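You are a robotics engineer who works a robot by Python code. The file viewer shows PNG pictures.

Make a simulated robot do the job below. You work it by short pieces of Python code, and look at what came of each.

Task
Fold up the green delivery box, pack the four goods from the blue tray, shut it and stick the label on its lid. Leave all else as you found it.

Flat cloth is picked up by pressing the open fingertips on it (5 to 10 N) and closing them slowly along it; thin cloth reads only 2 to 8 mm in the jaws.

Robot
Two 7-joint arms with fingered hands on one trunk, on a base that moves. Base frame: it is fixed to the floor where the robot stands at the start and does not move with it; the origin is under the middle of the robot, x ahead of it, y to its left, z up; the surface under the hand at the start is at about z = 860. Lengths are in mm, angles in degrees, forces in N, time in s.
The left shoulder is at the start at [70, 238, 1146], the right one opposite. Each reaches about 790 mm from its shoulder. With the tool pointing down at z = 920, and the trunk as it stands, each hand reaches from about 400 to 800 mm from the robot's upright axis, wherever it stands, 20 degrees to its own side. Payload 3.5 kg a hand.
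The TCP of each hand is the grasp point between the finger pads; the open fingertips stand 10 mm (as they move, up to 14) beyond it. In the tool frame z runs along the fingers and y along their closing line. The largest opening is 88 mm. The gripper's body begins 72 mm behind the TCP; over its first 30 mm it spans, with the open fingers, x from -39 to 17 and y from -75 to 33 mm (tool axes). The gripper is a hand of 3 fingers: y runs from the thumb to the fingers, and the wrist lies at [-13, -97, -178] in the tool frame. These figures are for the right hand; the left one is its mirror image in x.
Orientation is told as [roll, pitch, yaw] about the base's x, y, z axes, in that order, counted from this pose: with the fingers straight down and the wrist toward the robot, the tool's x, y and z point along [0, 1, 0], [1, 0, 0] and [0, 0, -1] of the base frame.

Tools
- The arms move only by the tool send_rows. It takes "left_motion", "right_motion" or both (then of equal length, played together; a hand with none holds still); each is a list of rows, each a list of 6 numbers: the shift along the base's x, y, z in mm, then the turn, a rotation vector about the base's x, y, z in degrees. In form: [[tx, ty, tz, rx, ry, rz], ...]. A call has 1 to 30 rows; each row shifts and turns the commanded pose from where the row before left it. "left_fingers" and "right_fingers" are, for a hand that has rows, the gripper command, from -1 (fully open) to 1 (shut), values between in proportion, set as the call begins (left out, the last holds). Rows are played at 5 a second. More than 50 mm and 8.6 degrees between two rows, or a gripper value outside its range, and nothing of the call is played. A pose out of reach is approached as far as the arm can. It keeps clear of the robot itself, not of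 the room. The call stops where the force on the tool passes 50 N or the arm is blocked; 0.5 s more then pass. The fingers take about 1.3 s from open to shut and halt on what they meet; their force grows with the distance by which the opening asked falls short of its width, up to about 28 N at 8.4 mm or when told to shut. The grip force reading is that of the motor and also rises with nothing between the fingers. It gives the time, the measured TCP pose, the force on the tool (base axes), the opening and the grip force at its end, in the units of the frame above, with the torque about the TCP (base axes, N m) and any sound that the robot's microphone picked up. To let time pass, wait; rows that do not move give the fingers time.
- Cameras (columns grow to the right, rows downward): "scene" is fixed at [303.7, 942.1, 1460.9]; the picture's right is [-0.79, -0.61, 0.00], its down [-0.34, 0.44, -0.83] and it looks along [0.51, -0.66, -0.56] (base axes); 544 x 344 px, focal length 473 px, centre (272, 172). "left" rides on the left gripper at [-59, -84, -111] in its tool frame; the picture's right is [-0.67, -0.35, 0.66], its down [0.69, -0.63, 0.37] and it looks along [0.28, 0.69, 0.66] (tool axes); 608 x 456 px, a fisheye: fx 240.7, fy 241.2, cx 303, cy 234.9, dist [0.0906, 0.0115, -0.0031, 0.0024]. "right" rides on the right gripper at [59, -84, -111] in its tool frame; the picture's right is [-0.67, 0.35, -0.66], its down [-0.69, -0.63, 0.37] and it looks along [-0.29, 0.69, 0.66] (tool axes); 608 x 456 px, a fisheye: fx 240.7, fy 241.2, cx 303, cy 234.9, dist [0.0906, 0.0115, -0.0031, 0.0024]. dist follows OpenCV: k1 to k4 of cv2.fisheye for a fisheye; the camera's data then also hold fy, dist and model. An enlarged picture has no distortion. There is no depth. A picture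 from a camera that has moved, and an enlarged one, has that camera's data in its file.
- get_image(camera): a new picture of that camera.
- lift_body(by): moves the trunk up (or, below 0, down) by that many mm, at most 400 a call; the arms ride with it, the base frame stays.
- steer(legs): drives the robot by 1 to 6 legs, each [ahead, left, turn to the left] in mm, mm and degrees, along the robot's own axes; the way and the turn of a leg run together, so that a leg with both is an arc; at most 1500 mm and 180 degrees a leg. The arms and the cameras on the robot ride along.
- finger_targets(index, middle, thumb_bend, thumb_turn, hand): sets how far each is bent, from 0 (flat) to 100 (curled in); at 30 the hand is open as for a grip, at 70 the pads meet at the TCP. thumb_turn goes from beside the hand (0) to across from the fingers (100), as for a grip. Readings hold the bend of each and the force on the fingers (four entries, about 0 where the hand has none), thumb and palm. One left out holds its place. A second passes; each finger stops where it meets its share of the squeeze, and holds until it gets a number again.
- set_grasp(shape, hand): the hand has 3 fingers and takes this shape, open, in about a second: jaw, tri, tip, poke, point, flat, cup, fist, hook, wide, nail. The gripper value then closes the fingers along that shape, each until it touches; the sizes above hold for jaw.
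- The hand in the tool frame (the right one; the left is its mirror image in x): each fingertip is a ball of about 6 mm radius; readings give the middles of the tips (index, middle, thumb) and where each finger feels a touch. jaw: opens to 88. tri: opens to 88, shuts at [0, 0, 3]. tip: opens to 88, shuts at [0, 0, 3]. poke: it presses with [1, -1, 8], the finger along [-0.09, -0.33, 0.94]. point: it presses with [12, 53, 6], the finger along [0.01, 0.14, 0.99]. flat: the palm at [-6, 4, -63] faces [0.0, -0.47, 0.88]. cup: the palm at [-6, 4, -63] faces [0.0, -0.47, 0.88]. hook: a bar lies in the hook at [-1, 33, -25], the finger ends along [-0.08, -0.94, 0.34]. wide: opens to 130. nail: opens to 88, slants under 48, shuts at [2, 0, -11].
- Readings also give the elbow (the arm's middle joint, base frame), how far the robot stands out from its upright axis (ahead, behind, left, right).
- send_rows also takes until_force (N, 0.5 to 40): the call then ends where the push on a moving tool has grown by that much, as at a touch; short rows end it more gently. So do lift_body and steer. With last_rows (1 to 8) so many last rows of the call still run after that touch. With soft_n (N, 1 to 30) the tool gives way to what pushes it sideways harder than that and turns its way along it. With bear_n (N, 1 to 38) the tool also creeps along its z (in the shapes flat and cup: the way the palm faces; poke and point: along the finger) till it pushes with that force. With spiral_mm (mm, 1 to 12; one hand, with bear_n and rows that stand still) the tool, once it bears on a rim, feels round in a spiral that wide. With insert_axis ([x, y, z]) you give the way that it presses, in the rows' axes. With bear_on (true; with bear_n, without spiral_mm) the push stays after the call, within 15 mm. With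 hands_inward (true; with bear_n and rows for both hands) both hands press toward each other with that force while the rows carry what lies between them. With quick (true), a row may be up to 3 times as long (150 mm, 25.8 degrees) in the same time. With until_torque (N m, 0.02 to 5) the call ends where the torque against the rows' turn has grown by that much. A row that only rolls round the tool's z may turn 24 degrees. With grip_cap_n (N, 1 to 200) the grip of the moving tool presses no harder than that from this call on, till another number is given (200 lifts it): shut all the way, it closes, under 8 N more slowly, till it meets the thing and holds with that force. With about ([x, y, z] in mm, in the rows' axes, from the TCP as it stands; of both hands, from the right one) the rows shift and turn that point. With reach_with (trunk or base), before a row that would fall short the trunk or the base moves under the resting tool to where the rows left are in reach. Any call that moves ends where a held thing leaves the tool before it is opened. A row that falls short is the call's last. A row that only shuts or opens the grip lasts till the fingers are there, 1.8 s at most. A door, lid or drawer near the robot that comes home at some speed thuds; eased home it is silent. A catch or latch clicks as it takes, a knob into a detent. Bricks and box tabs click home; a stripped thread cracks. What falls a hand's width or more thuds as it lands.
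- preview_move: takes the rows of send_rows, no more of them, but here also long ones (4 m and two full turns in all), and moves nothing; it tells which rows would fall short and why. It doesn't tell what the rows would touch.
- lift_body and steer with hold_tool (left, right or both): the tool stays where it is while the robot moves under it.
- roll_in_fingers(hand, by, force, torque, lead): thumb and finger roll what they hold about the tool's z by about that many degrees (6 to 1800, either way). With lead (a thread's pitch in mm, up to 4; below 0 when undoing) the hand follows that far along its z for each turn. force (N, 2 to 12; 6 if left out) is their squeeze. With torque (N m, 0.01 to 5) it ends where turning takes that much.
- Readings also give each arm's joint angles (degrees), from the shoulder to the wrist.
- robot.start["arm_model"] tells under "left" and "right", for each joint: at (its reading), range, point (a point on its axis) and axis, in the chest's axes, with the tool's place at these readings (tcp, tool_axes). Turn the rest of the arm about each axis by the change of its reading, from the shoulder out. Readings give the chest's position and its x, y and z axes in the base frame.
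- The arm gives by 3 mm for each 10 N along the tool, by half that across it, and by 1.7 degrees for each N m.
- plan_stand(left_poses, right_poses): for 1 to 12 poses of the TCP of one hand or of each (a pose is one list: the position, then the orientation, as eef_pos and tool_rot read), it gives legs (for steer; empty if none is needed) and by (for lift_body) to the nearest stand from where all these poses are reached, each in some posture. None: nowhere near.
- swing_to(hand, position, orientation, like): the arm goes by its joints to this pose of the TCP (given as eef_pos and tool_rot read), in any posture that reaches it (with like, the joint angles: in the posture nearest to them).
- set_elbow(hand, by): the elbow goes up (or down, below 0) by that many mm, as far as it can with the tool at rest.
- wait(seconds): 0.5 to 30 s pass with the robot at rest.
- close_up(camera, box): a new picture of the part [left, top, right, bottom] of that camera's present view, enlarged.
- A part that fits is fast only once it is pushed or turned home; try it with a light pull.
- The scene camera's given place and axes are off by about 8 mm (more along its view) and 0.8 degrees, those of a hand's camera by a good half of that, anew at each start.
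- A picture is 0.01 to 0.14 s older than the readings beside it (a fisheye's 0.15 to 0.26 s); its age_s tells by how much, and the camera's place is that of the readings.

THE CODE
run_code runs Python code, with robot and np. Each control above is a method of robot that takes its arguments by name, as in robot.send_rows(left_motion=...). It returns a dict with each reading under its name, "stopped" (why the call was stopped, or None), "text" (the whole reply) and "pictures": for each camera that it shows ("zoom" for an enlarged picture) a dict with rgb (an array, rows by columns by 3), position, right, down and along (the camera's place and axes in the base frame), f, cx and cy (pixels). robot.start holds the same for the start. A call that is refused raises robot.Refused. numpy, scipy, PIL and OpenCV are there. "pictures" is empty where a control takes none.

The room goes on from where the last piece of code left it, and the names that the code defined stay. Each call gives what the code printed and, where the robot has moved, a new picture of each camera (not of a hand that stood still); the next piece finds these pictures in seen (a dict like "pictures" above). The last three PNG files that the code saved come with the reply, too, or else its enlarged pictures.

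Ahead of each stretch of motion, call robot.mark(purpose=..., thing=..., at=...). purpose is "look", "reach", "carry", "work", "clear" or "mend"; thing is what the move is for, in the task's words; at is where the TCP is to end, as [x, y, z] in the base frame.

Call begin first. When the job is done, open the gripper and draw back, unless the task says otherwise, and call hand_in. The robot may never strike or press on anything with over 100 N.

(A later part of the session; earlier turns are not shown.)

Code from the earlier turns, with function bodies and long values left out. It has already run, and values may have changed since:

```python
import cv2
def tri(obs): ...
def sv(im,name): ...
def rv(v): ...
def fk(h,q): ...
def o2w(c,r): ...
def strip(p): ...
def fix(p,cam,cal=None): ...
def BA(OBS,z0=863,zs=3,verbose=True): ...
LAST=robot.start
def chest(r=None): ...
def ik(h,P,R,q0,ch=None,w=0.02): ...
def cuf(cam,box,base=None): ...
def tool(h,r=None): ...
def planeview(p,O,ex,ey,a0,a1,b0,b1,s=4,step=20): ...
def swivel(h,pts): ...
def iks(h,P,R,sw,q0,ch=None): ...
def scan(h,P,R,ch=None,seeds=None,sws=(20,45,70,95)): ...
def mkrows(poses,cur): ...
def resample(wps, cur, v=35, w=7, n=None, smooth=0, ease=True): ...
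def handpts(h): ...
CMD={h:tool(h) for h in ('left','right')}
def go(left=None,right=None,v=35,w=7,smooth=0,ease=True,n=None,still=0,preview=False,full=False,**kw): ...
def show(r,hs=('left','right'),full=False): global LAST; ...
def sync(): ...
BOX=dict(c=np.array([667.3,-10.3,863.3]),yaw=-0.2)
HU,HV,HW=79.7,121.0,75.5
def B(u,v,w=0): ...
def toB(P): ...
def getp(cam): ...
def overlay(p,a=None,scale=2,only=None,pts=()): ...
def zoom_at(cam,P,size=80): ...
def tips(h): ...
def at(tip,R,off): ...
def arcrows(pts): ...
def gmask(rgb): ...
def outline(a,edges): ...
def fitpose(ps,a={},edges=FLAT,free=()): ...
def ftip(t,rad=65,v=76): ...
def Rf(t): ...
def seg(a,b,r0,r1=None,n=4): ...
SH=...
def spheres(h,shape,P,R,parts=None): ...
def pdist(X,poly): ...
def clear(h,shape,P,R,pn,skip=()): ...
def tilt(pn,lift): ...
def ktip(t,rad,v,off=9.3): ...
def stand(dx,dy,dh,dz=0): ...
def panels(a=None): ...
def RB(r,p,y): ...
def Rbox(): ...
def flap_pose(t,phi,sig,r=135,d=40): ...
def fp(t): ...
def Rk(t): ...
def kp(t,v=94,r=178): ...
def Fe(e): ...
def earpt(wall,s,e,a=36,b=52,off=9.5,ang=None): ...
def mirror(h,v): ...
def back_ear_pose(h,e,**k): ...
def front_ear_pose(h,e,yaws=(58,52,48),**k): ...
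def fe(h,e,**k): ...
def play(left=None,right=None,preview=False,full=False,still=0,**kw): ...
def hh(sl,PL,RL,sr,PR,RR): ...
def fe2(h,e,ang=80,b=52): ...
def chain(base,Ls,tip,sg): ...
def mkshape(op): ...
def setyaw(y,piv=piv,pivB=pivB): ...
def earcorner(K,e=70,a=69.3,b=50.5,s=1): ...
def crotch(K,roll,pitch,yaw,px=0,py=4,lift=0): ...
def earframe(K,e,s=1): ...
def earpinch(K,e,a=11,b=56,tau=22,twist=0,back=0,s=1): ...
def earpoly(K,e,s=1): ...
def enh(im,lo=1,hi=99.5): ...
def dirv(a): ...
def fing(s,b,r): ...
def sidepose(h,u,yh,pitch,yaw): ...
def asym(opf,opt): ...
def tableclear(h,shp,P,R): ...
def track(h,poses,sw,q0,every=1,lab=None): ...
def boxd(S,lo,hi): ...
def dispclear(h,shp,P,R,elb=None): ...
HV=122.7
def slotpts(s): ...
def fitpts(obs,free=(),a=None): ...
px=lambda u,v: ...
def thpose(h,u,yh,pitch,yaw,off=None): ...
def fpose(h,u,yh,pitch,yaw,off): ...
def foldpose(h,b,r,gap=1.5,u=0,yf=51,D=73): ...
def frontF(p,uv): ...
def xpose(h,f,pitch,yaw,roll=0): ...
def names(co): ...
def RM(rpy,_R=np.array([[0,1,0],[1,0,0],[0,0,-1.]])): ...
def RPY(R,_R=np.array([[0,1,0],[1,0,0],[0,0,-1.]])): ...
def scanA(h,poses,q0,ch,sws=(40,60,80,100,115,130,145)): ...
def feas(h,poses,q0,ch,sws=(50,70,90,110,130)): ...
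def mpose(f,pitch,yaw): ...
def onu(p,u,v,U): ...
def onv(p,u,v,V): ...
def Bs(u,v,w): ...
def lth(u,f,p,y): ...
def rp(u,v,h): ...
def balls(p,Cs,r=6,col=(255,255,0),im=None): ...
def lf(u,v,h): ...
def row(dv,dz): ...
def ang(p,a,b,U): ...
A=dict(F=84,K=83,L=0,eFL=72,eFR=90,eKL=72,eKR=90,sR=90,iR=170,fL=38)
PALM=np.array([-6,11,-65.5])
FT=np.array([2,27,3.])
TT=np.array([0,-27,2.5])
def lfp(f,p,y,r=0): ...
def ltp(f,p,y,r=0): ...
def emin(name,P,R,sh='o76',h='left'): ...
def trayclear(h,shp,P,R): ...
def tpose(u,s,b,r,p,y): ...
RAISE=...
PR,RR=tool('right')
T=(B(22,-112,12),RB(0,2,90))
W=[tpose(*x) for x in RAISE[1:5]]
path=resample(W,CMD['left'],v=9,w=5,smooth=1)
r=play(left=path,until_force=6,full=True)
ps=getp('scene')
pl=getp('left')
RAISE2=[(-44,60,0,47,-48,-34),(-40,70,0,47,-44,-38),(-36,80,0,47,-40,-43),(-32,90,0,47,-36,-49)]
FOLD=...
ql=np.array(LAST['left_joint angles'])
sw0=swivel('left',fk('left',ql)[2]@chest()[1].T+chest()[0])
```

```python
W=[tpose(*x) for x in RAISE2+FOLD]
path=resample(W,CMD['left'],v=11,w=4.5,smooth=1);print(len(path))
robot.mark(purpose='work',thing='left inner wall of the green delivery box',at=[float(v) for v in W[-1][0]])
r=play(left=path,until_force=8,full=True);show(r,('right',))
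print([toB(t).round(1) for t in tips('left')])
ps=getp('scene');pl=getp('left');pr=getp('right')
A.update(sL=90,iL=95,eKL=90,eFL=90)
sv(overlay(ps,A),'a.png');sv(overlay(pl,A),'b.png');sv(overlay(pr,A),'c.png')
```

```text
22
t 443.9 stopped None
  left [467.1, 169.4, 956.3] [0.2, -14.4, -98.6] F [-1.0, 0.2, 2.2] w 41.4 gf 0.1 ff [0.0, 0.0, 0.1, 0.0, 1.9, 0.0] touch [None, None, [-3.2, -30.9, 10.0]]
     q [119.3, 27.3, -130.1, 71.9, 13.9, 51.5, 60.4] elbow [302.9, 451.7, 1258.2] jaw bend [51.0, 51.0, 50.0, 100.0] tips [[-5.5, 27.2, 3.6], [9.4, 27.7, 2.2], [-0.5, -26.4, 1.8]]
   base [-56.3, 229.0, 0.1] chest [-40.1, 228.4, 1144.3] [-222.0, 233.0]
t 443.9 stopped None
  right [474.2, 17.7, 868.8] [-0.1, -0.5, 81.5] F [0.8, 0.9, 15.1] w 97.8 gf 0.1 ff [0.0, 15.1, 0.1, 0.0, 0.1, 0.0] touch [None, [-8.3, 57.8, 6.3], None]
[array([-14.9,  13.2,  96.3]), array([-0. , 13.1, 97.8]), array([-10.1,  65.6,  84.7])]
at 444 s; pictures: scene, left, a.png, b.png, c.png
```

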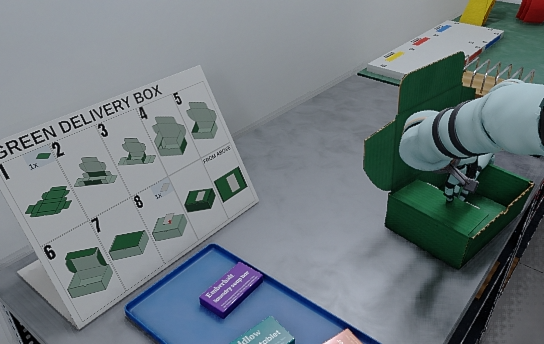

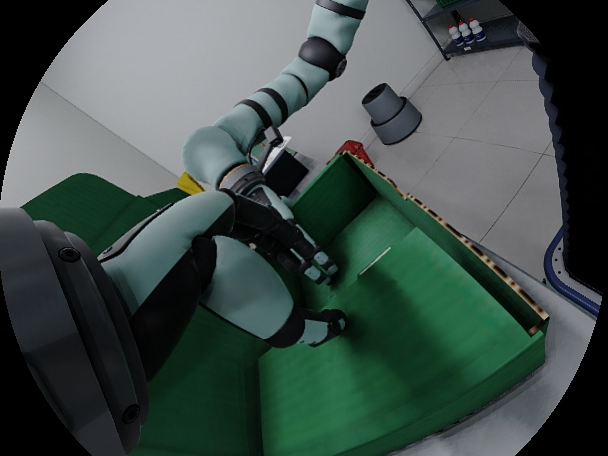

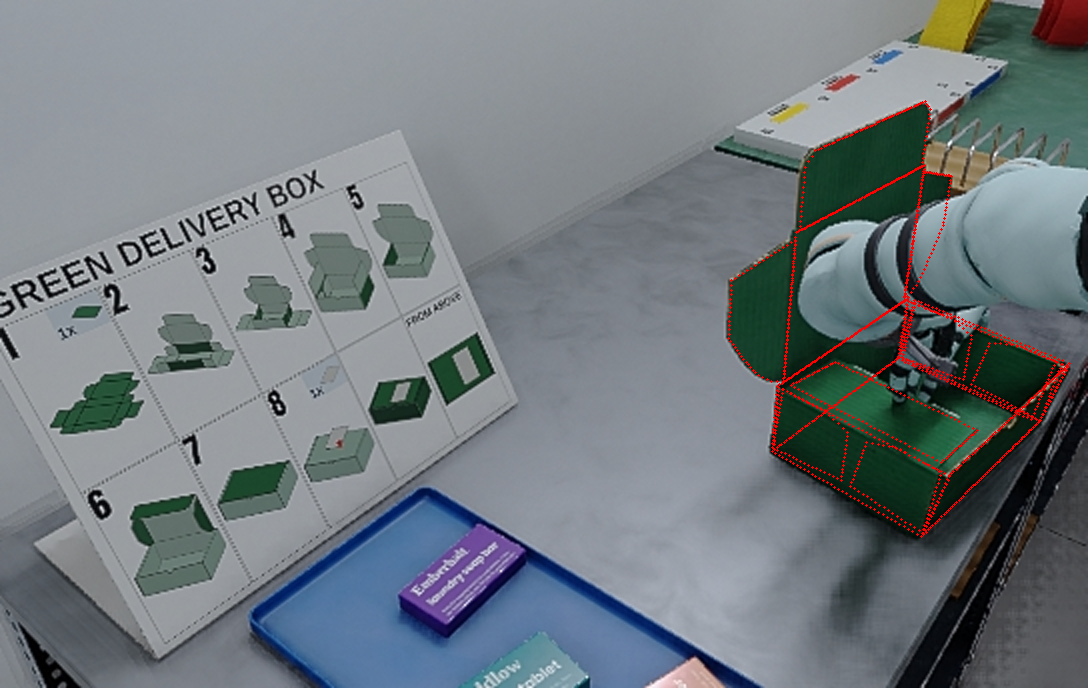

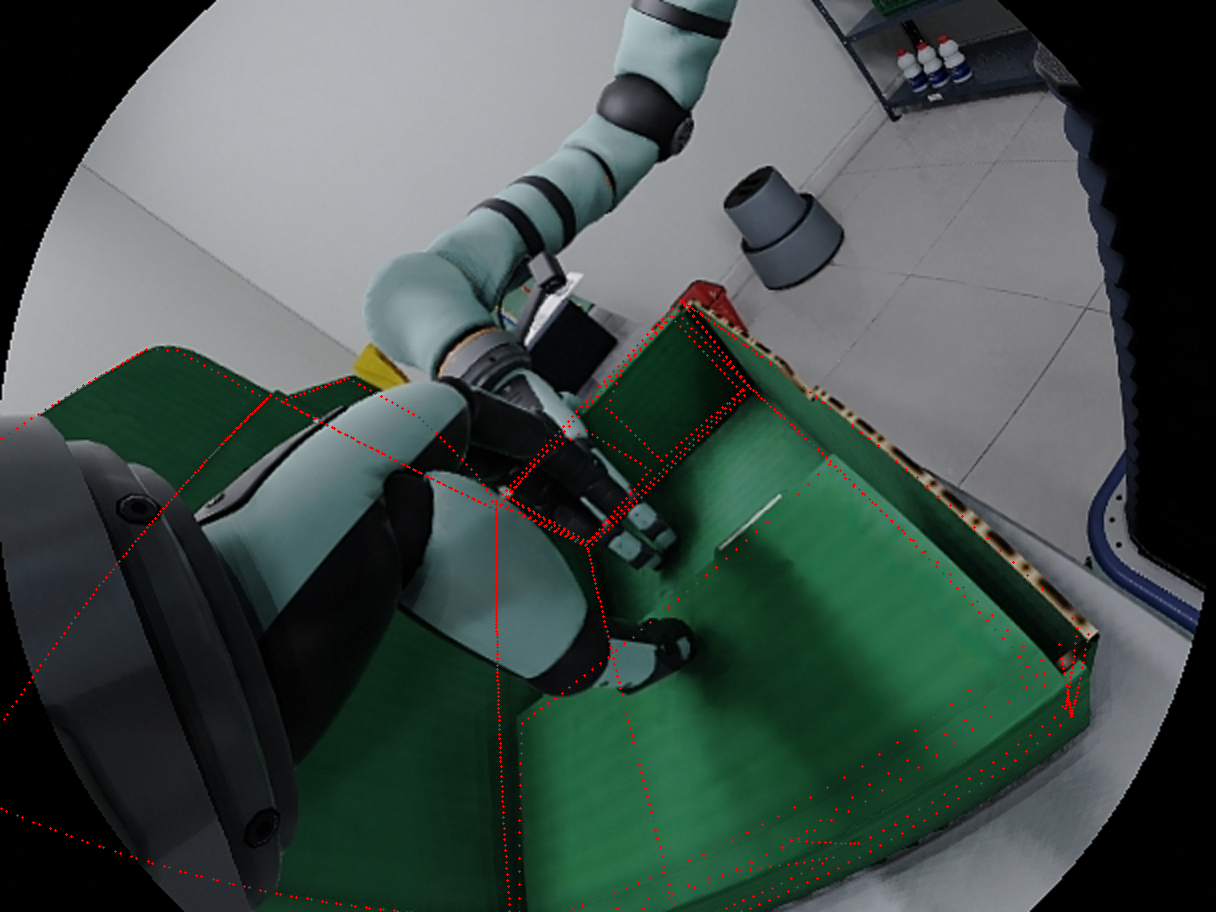

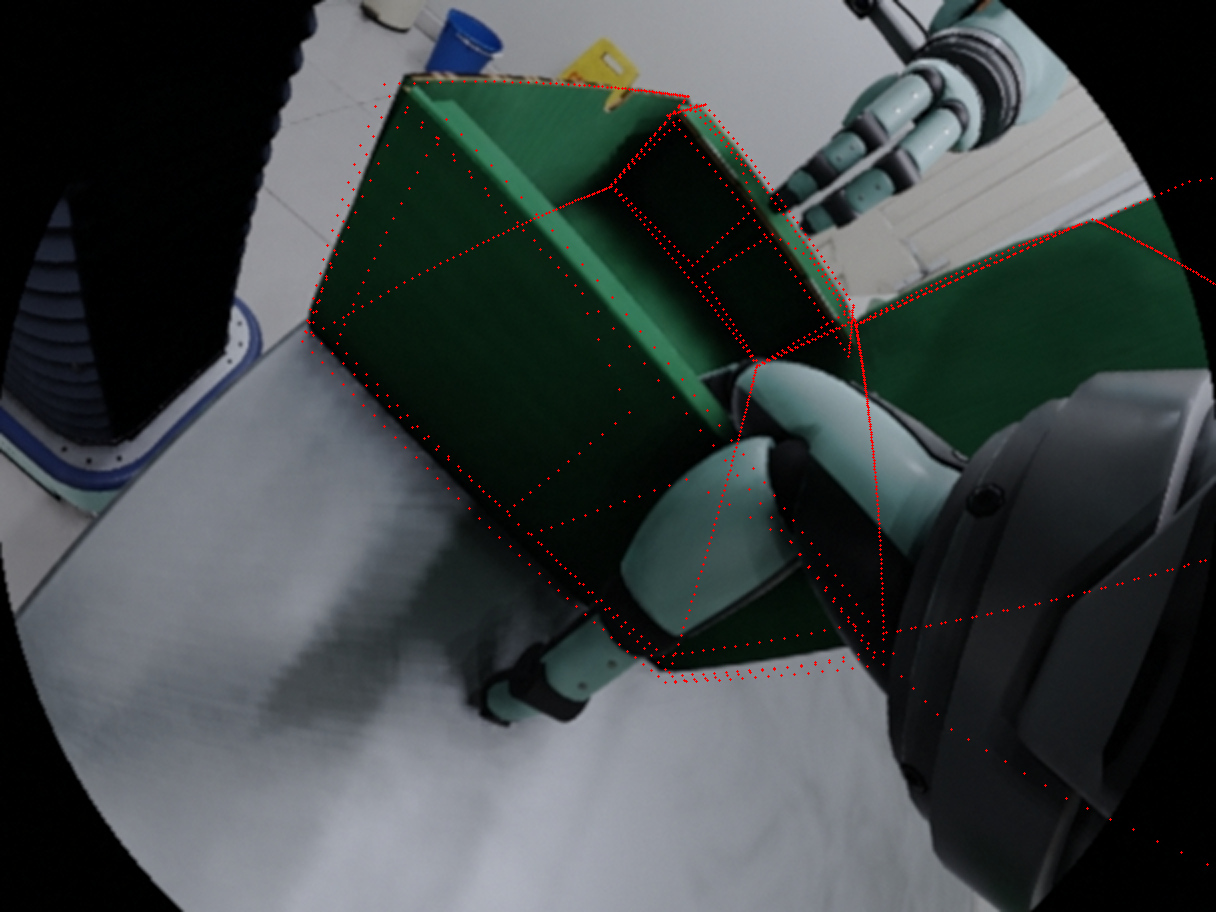

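```python
print(TT,FT,PALM,HU,HV,HW,list(SH))
ps=getp('scene');pl=getp('left');pr=getp('right')
z=zoom_at('scene',B(0,40,50),170)
sv(z['rgb'],'a.png');sv(overlay(pl,A,2,only=['sL','iL','base']),'b.png');sv(cv2.resize(ps['rgb'],None,fx=2,fy=2,interpolation=cv2.INTER_CUBIC),'c.png')
```

```text
[  0.  -27.    2.5] [ 2. 27.  3.] [ -6.   11.  -65.5] 79.7 122.7 75.5 ['flat', 'jaw', 'spread', 'jaw60', 'o0', 'o10', 'o20', 'o30', 'o40', 'o50', 'o60', 'o70', 'o80', 'o88', 'o100', 'o110', 'o130', 'asym', 'o42', 'o76']
at 444 s; pictures: a.png, b.png, c.png
```

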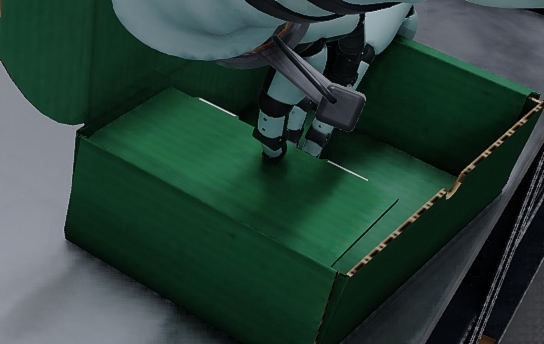

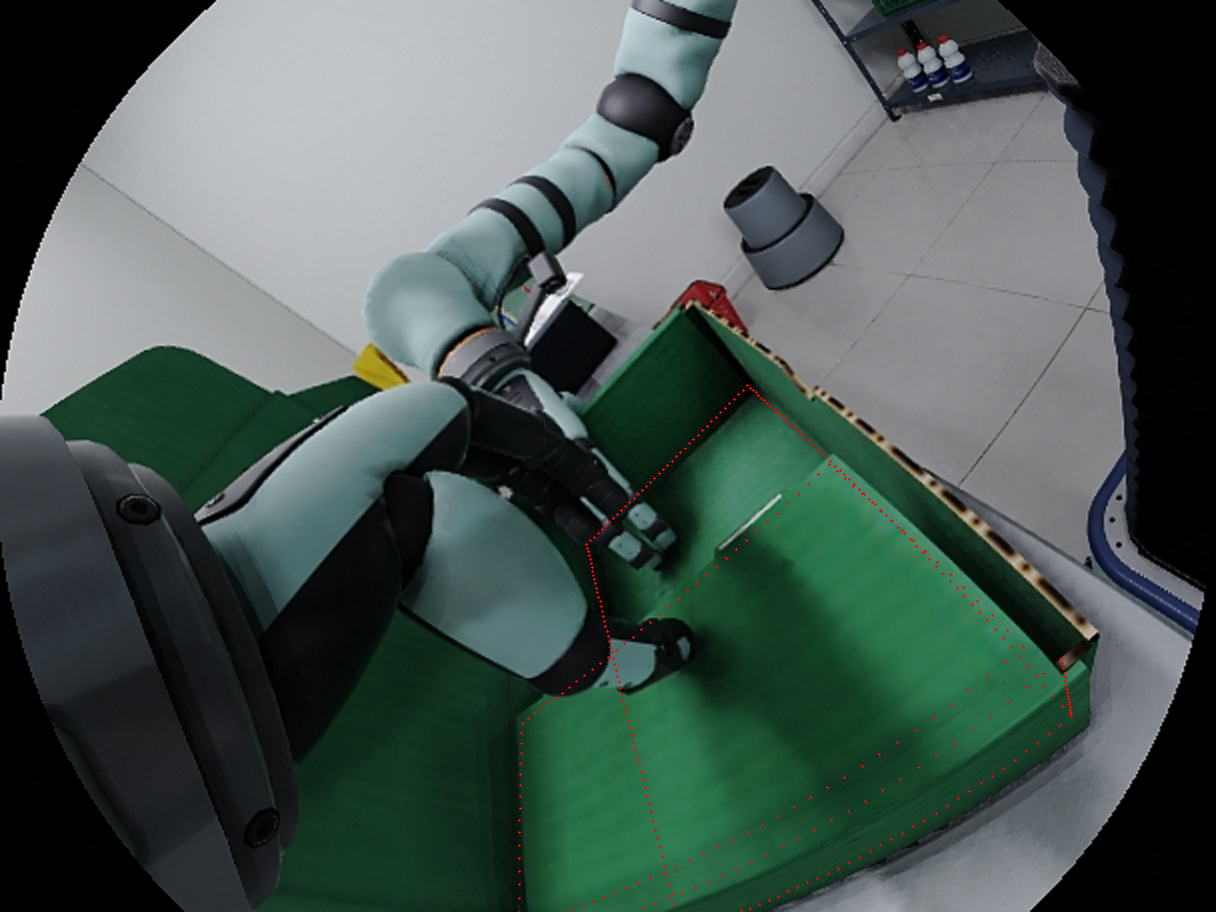

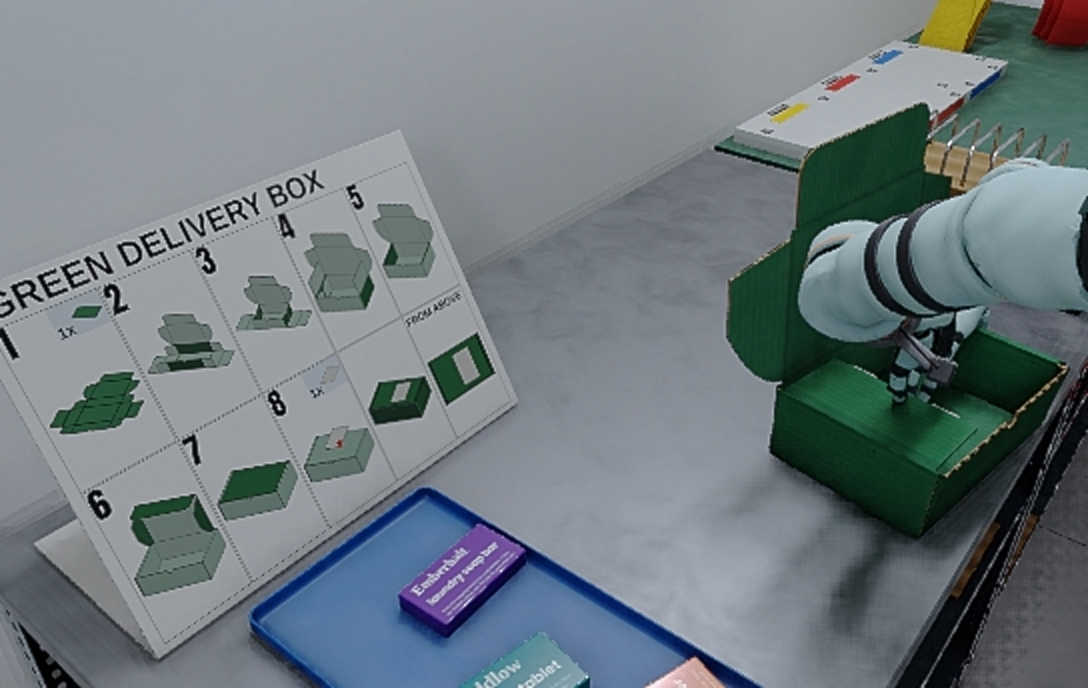

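```python
W=[ltp((-8,100,86.5),-7,-90),ltp((-6,122,90),-3,-90),ltp((-5,134,87),-3,-90),ltp((-5,134,62),-7,-90),ltp((-5,133,38),-10,-90)]
def solveb(f,s=89):
    # inner wall angle that a finger ball at (v,h) holds
    bs=np.arange(60,181,1.);best=None
    for b in bs:
        H1=np.array([122.7,-1.6])+76.8*dirv(s);H2=H1+6.5*dirv(s+b/2);d=np.array(f)-H2
        if d@dirv(s+b-90)>=7.6: return b,round(float(d@dirv(s+b)))
    return 180,None
ps_=resample(W,CMD['left'],v=12,w=4,smooth=1)
for P,R in ps_:
    th=toB(P+R@TT);fi=toB(P+R@FT);b,r_=solveb(fi[1:])
    pn=panels(dict(A,sL=89,iL=max(b,90)))
    print(toB(P).round(),'th',th[1:].round(),'fi',fi[1:].round(),b,r_,clear('left','o42',P,R,pn,skip=('base',)),hh('o42',P,R,'o100',*tool('right')))
play(left=ps_,preview=True)
```

```text
[-6. 49. 92.] th [75. 83.] fi [22. 95.] 87.0 99 {'idx': ('iL', 20), 'mid': ('iL', 20), 'th': ('iL', -6), 'palm': ('iL', 69), 'body': ('L', 53)} 87
[-7. 59. 92.] th [85. 85.] fi [31. 94.] 87.0 89 {'idx': ('iL', 11), 'mid': ('iL', 11), 'th': ('iL', -4), 'palm': ('iL', 70), 'body': ('L', 55)} 94
[-7. 70. 92.] th [96. 86.] fi [43. 93.] 87.0 78 {'idx': ('iL', 4), 'mid': ('iL', 4), 'th': ('iL', -3), 'palm': ('iL', 71), 'body': ('L', 57)} 102
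[-7. 81. 93.] th [107.  88.] fi [54. 93.] 87.0 67 {'idx': ('iL', 4), 'mid': ('iL', 4), 'th': ('iL', -1), 'palm': ('iL', 72), 'body': ('L', 59)} 110
[-6. 92. 93.] th [119.  89.] fi [65. 92.] 87.0 56 {'idx': ('iL', 3), 'mid': ('iL', 3), 'th': ('iL', 1), 'palm': ('iL', 71), 'body': ('fL', 60)} 119
[ -6. 101.  90.] th [128.  87.] fi [74. 89.] 90.0 46 {'idx': ('iL', 0), 'mid': ('iL', 0), 'th': ('iL', 3), 'palm': ('iL', 69), 'body': ('fL', 62)} 125
[ -5. 106.  83.] th [133.  79.] fi [79. 82.] 98.0 40 {'idx': ('iL', 0), 'mid': ('iL', 0), 'th': ('sL', 2), 'palm': ('iL', 64), 'body': ('fL', 63)} 127
[ -5. 107.  73.] th [134.  68.] fi [80. 73.] 112.0 38 {'idx': ('iL', 0), 'mid': ('iL', 0), 'th': ('sL', 3), 'palm': ('iL', 54), 'body': ('fL', 63)} 125
[ -5. 107.  62.] th [134.  56.] fi [80. 63.] 124.0 41 {'idx': ('iL', 0), 'mid': ('iL', 0), 'th': ('sL', 2), 'palm': ('iL', 43), 'body': ('iL', 62)} 123
[ -5. 107.  52.] th [133.  45.] fi [80. 54.] 134.0 45 {'idx': ('iL', 0), 'mid': ('iL', 0), 'th': ('sL', 2), 'palm': ('iL', 34), 'body': ('sL', 53)} 120
[ -5. 107.  45.] th [133.  38.] fi [80. 47.] 139.0 48 {'idx': ('iL', 0), 'mid': ('iL', 0), 'th': ('sL', 2), 'palm': ('iL', 27), 'body': ('sL', 47)} 119
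11 rows: every row is in reach
left fingertips at the last pose, as now bent (base frame): [[468.0, 209.0, 910.0], [482.0, 207.0, 911.0], [481.0, 261.0, 902.0]]
at 444 s; pictures: scene
```

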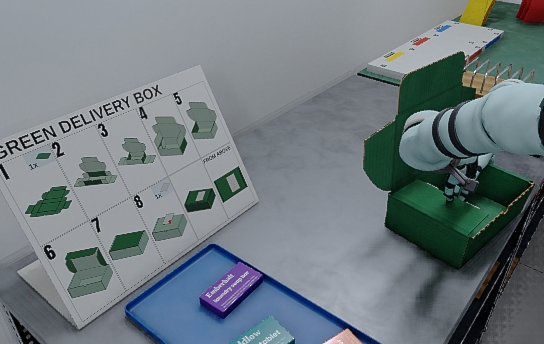

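```python
W=[ltp((-8,100,87),-6,-90),ltp((-6,122,91.5),-1,-90),ltp((-5,135,88),-2,-90),ltp((-5,134,62),-7,-90),ltp((-5,133,38),-10,-90)]
ps_=resample(W,CMD['left'],v=11,w=4,smooth=1)
robot.mark(purpose='work',thing='left inner wall of the green delivery box',at=[float(x) for x in ps_[-1][0]])
r=play(left=ps_,full=True)
print(toB(tool('left')[0]).round(1),[toB(t).round(1) for t in tips('left')],CMD['left'][0]);show(r,('right',))
z=zoom_at('scene',B(0,40,50),170);sv(z['rgb'],'a.png')
sv(overlay(getp('left'),dict(A,iL=139),2,only=['sL','iL','base']),'b.png');sv(overlay(getp('right'),dict(A,iL=139),2,only=['sL','iL','base']),'c.png')
```

```text
t 446.7 stopped stopped in row 12 (left hand): the force on the tool passed its limit at 53 N (the readings are from after the stop); the commanded pose is now the measured one
  left [484.1, 237.4, 941.2] [0.2, -5.6, -98.4] F [-0.1, 2.8, 3.3] w 48.2 gf 0.0 ff [0.0, 0.0, 0.0, 0.0, 4.4, 0.0] touch [None, None, [-1.8, -33.5, 10.1]]
     q [117.3, 34.9, -127.0, 73.6, -7.0, 52.2, 71.2] elbow [305.8, 491.5, 1258.8] jaw bend [51.0, 51.0, 46.0, 100.0] tips [[-5.0, 28.4, 2.8], [9.4, 27.7, 2.2], [0.5, -31.5, 2.5]]
   ['stops so far: 1, the hardest at 53 N']
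   base [-56.1, 228.9, 0.1] chest [-36.2, 225.6, 1142.8] [-221.0, 233.0]
[ -3.1 110.3  77.9] [array([-7.9, 81.7, 77.9]), array([ 6.5, 82.5, 78.4]), array([ -2.8, 141.4,  72.3])] [484.1 237.4 941.2]
t 446.7 stopped stopped in row 12 (left hand): the force on the tool passed its limit at 53 N (the readings are from after the stop); the commanded pose is now the measured one
  right [476.9, 17.2, 869.7] [-0.5, -1.4, 81.3] F [0.7, 0.1, 6.7] w 97.0 gf 0.0 ff [0.0, 6.5, 0.0, 0.1, 1.3, 0.0] touch [None, [-7.5, 53.5, 8.4], [7.5, -15.9, -67.9]]
   ['stops so far: 1, the hardest at 53 N']
at 447 s; hardest force stop 53 N; pictures: scene, right, left, a.png, b.png, c.png
```

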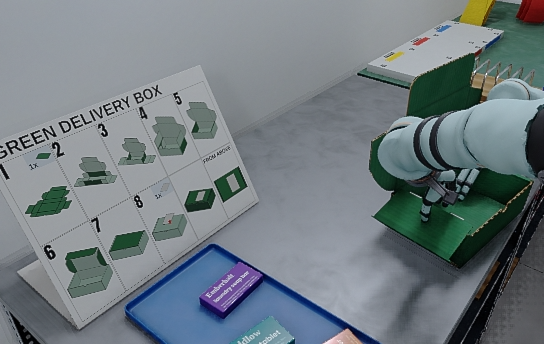

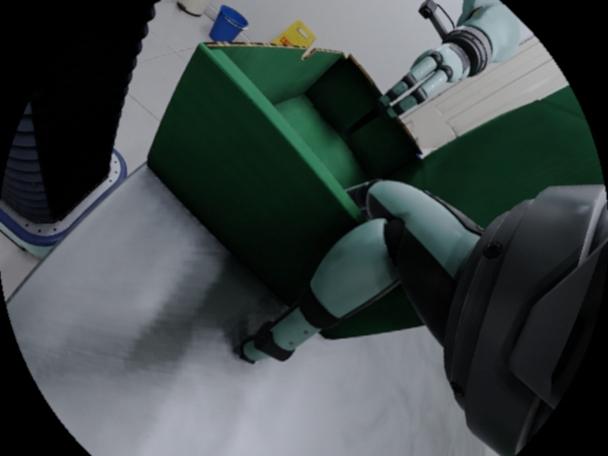

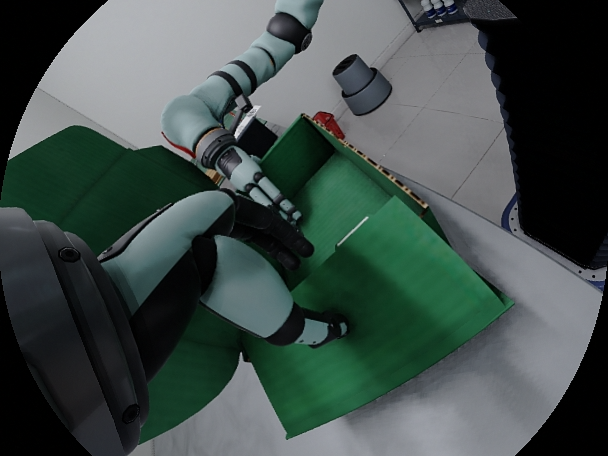

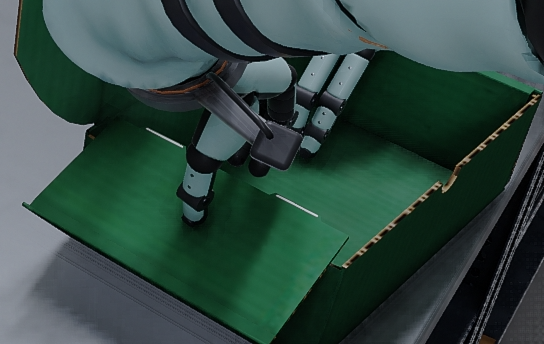

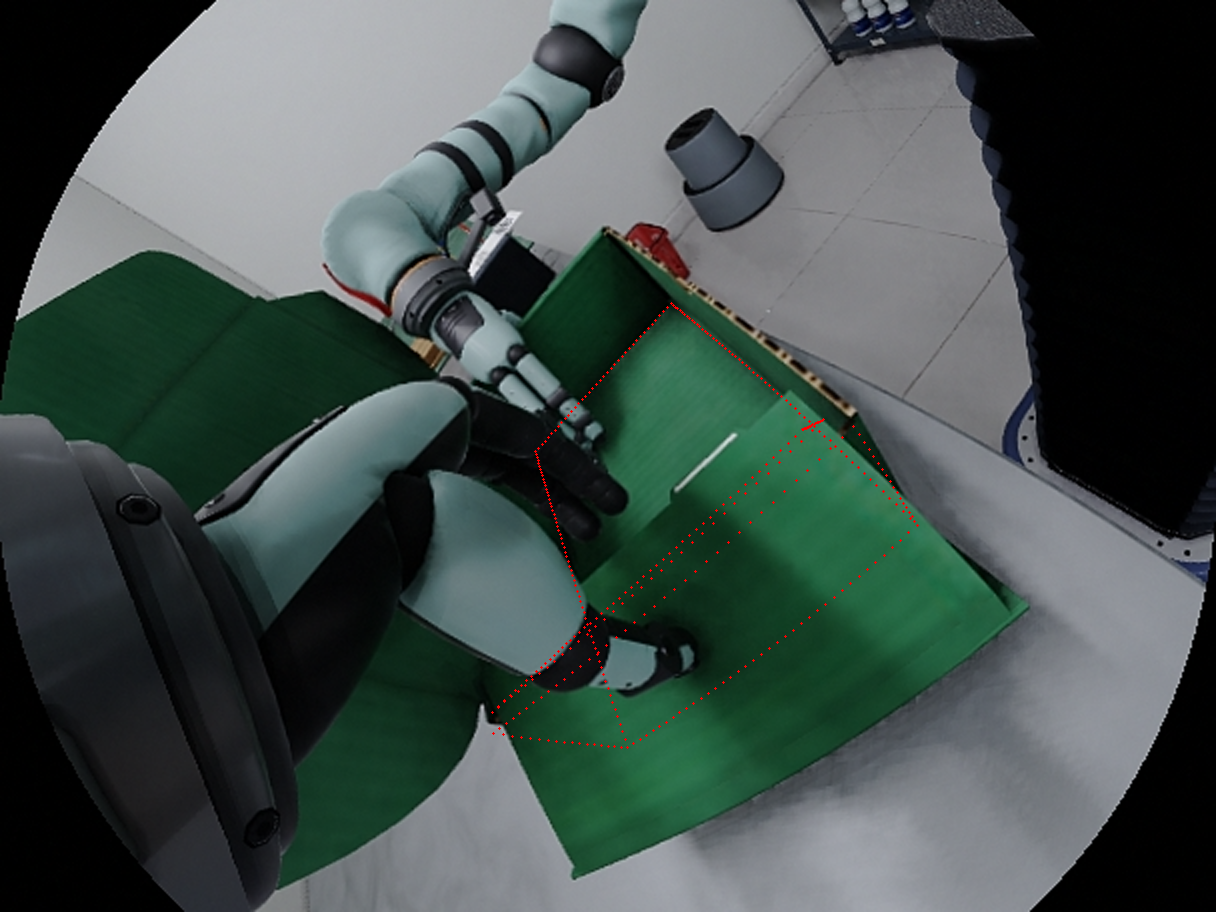

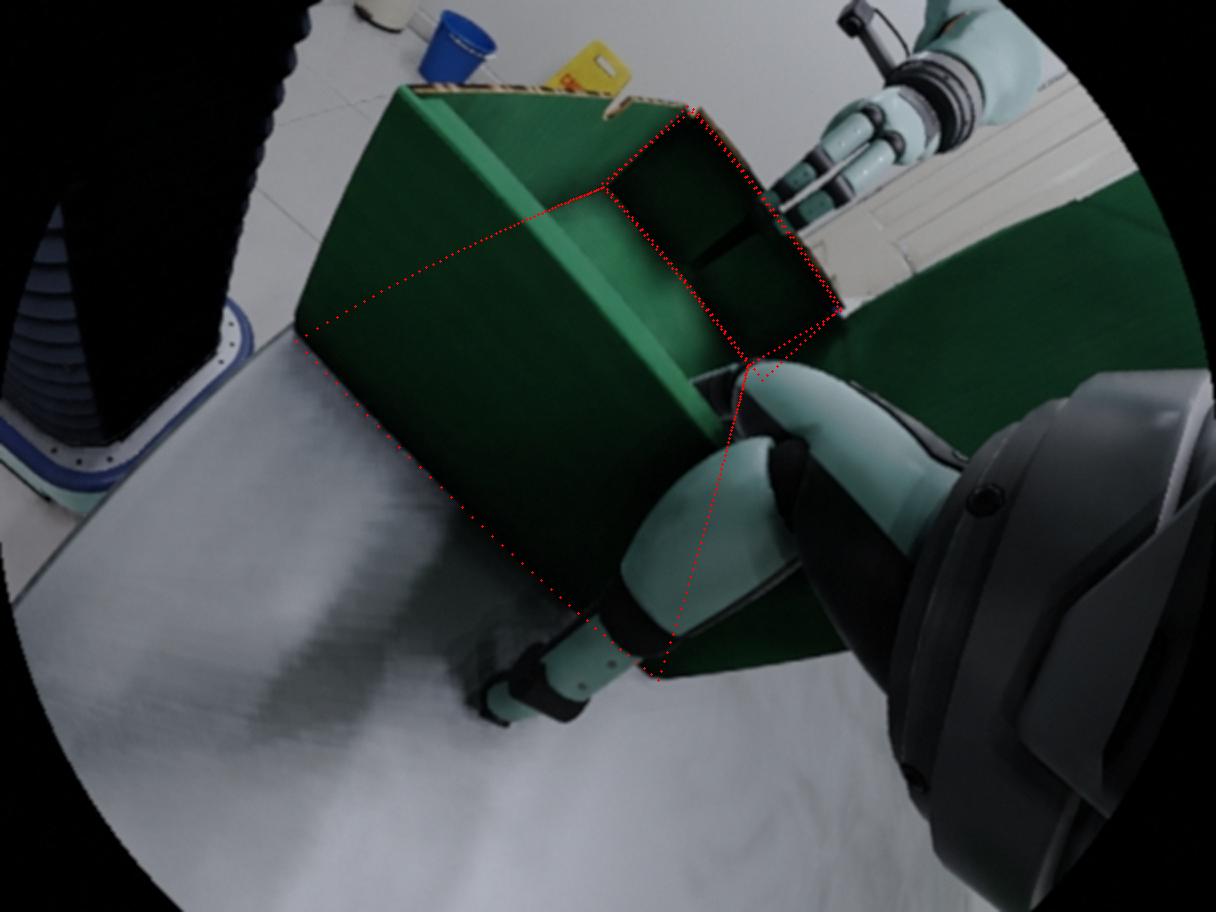

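```python
sync()
pl=getp('left');pr=getp('right');z=zoom_at('scene',B(0,100,50),170)
h=lambda x,y:((x+.5)/2-.5,(y+.5)/2-.5)
obs=[(pl,lambda a:panels(a)['sL'][3],h(1028,605)),(pl,lambda a:panels(a)['sL'][2],h(575,877)),(pl,lambda a:panels(a)['iL'][3],h(790,392)),
     (pl,lambda a:panels(a)['F'][2],h(858,415)),(pl,lambda a:panels(a)['F'][3],h(608,228)),(pr,lambda a:panels(a)['F'][3],h(400,87)),(pr,lambda a:panels(a)['base'][0],h(294,325)),(pr,lambda a:panels(a)['base'][1],h(655,680))]
c0=BOX['c'].copy();y0=BOX['yaw']
a=fitpts(obs,('sL','iL','F'),dict(A,sL=45,iL=110))
print(a)
sv(overlay(pl,a,2,only=['sL','iL','F','eFL','eKL']),'a.png');sv(overlay(z,a,2,only=['sL','iL','F','K']),'b.png')
zr=zoom_at('right',B(0,120,45),120);sv(overlay(zr,a,1,only=['eFL','eKL','iL']),'c.png')
print([toB(p).round(1) for p in panels(a)['iL']],[toB(t).round(1) for t in tips('left')],[toB(t).round(1) for t in tips('right')])
```

```text
pose [468.27, 129.58, -9.4, 44.09, 113.87, 88.68] res [-1.7, 0.1, -0.2, 0.8, 0.8, -0.4, 3.7, 3.7, -0.6, 1.0, -4.2, 0.9, -0.4, 2.0, -1.3, -3.0]
{'F': np.float64(88.68448352762005), 'K': np.float64(84.85955309964284), 'L': 0, 'eFL': 90, 'eFR': 90, 'eKL': 90, 'eKR': 90, 'sR': 90, 'iR': 180, 'fL': -18, 'sL': np.float64(44.09425445323439), 'iL': np.float64(113.87229655293615)}
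[array([-75.5, 175.4,  59.3]), array([ 75.5, 175.4,  59.3]), array([ 73.3, 107.1,  86.9]), array([-73.3, 107.1,  86.9])] [array([-6.5, 80.3, 77.9]), array([ 7.9, 81.3, 78.4]), array([ -2. , 140.1,  72.3])] [array([ 21.1, -55.7,   8.7]), array([ 33.7, -58.6,   5.7]), array([  26.9, -164.3,    6.8])]
at 447 s; pictures: a.png, b.png, c.png
```

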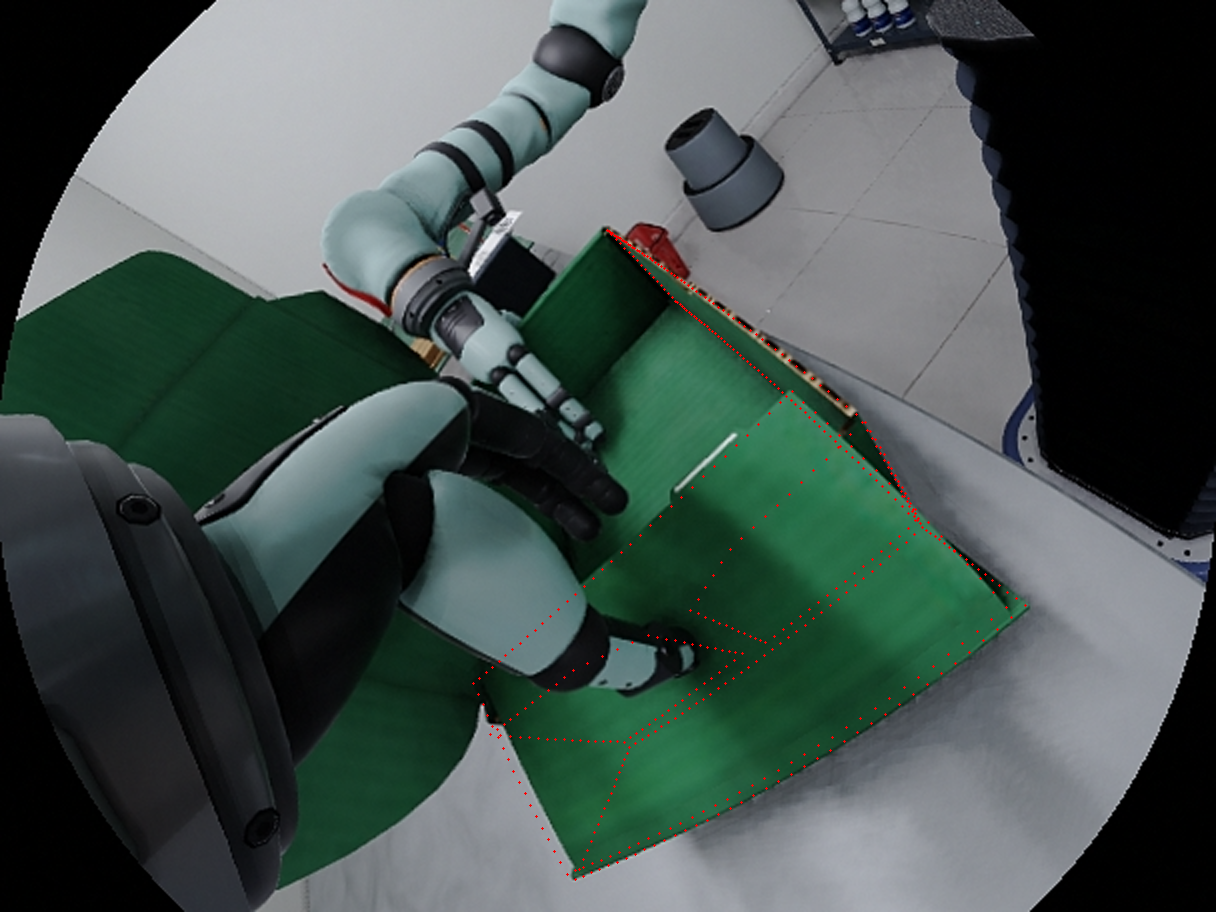

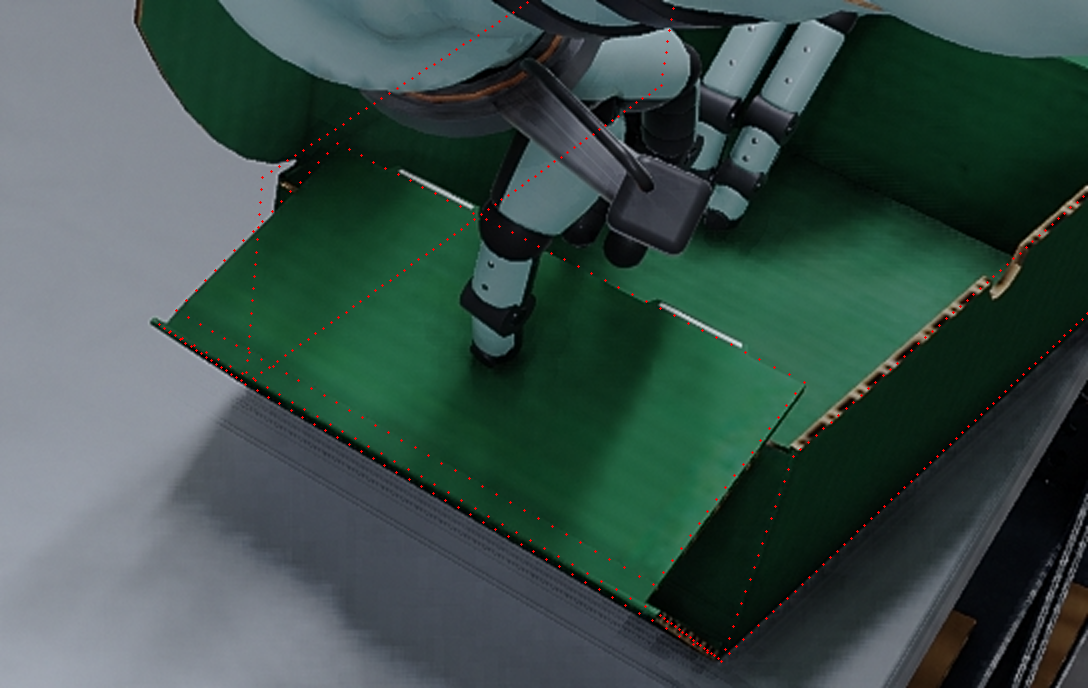

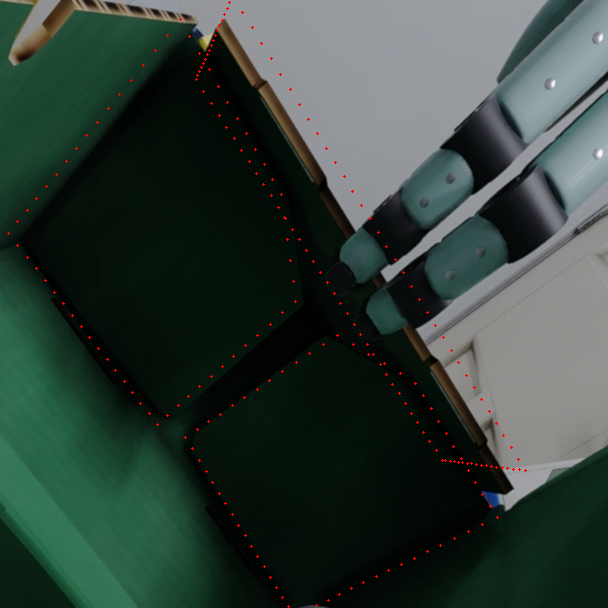

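```python
BOX['c'][:2]=[469.8,128.3];BOX['yaw']=-9.0
W=[ltp((-4,131,81),-32,-90)]
pL=resample(W,CMD['left'],v=12,w=7)
pR=resample([(CMD['right'][0]+[0,0,-4.5],CMD['right'][1])],CMD['right'],n=len(pL))
print([ (toB(P+R@TT)[1:].round(),toB(P+R@FT)[1:].round()) for P,R in pL],clear('left','o42',*pL[-1],panels(dict(A,sL=47,iL=112))))
r=play(left=pL,right=pR,preview=True)
if 'every row is in reach' in r['text']:
    robot.mark(purpose='mend',thing='left inner wall of the green delivery box',at=[float(x) for x in pL[-1][0]])
    r=play(left=pL,right=pR,full=True)
    print([toB(t).round(1) for t in tips('left')])
    z=zoom_at('scene',B(0,100,50),170);sv(z['rgb'],'a.png')
    sv(overlay(getp('left'),dict(A,sL=47,iL=112),2,only=['sL','iL','F']),'b.png')
```

```text
[(array([136.,  74.]), array([83., 82.])), (array([135.,  76.]), array([83., 90.])), (array([134.,  78.]), array([84., 97.])), (array([132.,  80.]), array([ 84., 105.])), (array([131.,  81.]), array([ 85., 109.]))] {'idx': ('iL', 21), 'mid': ('iL', 21), 'th': ('iL', -5), 'palm': ('iL', 70), 'body': ('iL', 73)}
5 rows: every row is in reach
left fingertips at the last pose, as now bent (base frame): [[471.0, 214.0, 974.0], [485.0, 212.0, 974.0], [484.0, 259.0, 944.0]]
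right fingertips at the last pose, as now bent (base frame): [[479.0, 70.0, 863.0], [491.0, 63.0, 860.0], [467.0, -38.0, 863.0]]
t 448.5 stopped None
  left [480.4, 236.7, 962.3] [0.2, -33.0, -98.7] F [-0.1, 0.9, 2.3] w 42.7 gf 0.0 ff [0.0, 0.0, 0.0, 0.0, 1.7, 0.0] touch [None, None, [-4.6, -31.3, 9.6]]
     q [100.0, 44.0, -109.5, 71.5, 0.0, 62.5, 51.4] elbow [308.7, 556.9, 1188.7] jaw bend [50.0, 51.0, 51.0, 99.0] tips [[-5.0, 28.4, 2.8], [8.6, 27.7, 3.3], [-1.7, -27.4, 1.4]]
  right [474.4, 16.4, 868.6] [-0.5, -1.8, 81.4] F [-1.1, -5.5, 14.0] w 98.3 gf 0.1 ff [0.1, 13.0, 0.0, 0.0, 0.5, 0.1] touch [None, [-7.1, 58.7, 6.4], [7.1, -15.1, -68.4]]
     q [46.8, 47.9, -25.9, 85.1, -119.3, 93.5, 97.9] elbow [204.2, -194.3, 1001.3] wide bend [28.0, 26.0, 12.0, 98.0] tips [[5.1, 53.9, -1.0], [-10.4, 55.5, 1.1], [0.0, -55.6, -1.9]]
   ['stops so far: 1, the hardest at 53 N']
   base [-56.3, 228.9, 0.1] chest [-39.9, 226.4, 1144.0] [-221.0, 233.0]
[array([-11.3,  83.3, 112.1]), array([  2.3,  83.8, 111.3]), array([ -8.3, 130.9,  82.9])]
at 449 s; pictures: scene, right, left, a.png, b.png
```

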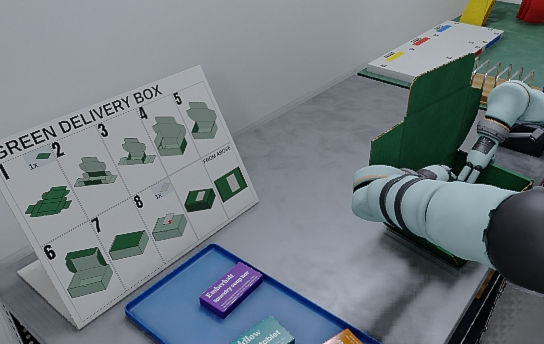

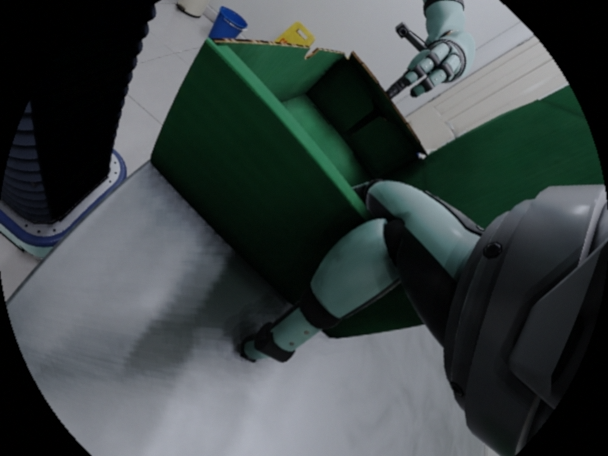

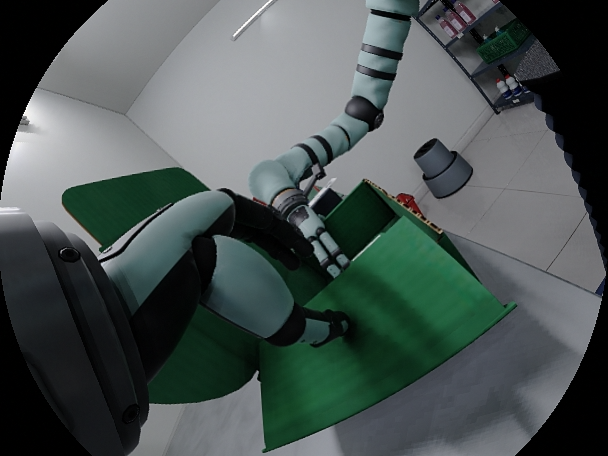

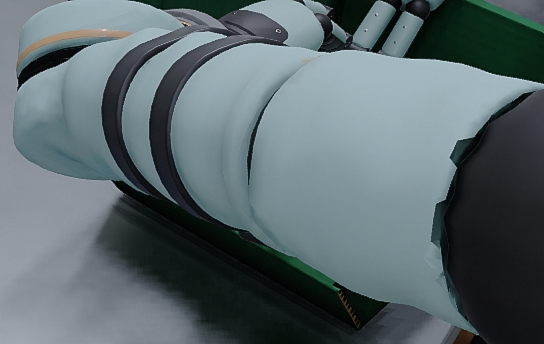

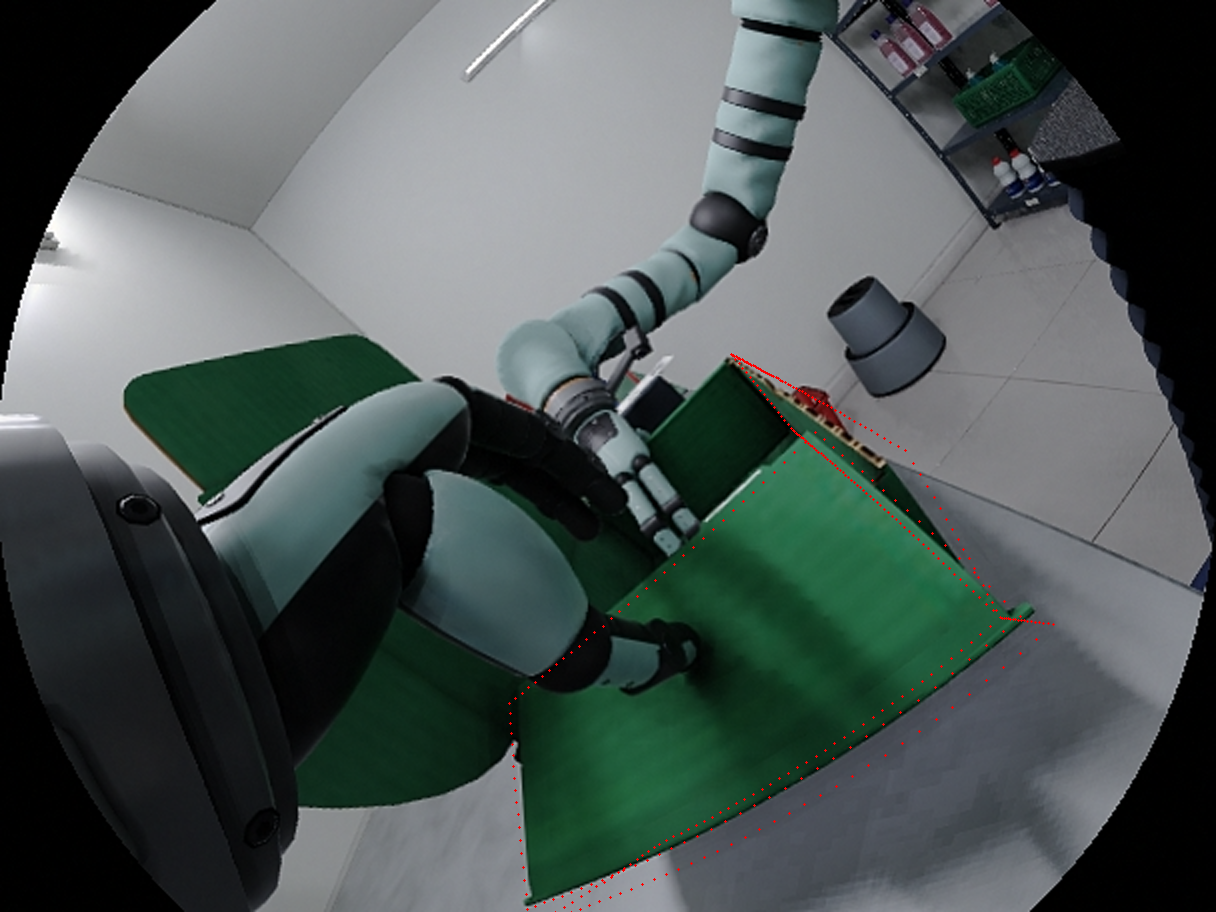

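```python
pl=getp('left');pr=getp('right')
def off(n,i,du=0,dv=0,dw=0): return lambda a: panels(a)[n][i]+Rbox()@np.array([du,dv,dw])
h2=lambda x,y:((x+.5)/2-.5,(y+.5)/2-.5)
th=tips('left')[2]
X=[onu(pl,*h2(1032,610),-80),onu(pl,*h2(530,903),80),onu(pl,*h2(808,432),-73.3),onu(pl,*h2(1005,620),-75.5),onu(pl,*h2(885,464),-86),onu(pl,*h2(762,466),-58.5),onu(pl,*h2(703,520),-26)]
print([np.round(x,1) for x in X])
zl=zoom_at('left',B(-70,130,70),200);sv(enh(zl['rgb']) if False else zl['rgb'],'a.png')
zr=zoom_at('right',B(0,120,70),130);sv(zr['rgb'],'b.png')
```

```text
[array([-80. , 164.5,  49.6]), array([ 80. , 168.3,  58.4]), array([-73.3,  82.3,  80.4]), array([-75.5, 155. ,  40.6]), array([-86. ,  82.9,  50.8]), array([-58.5, 161. , 117.2]), array([-26. ,  80.6,  82.7])]
at 449 s; pictures: a.png, b.png
```

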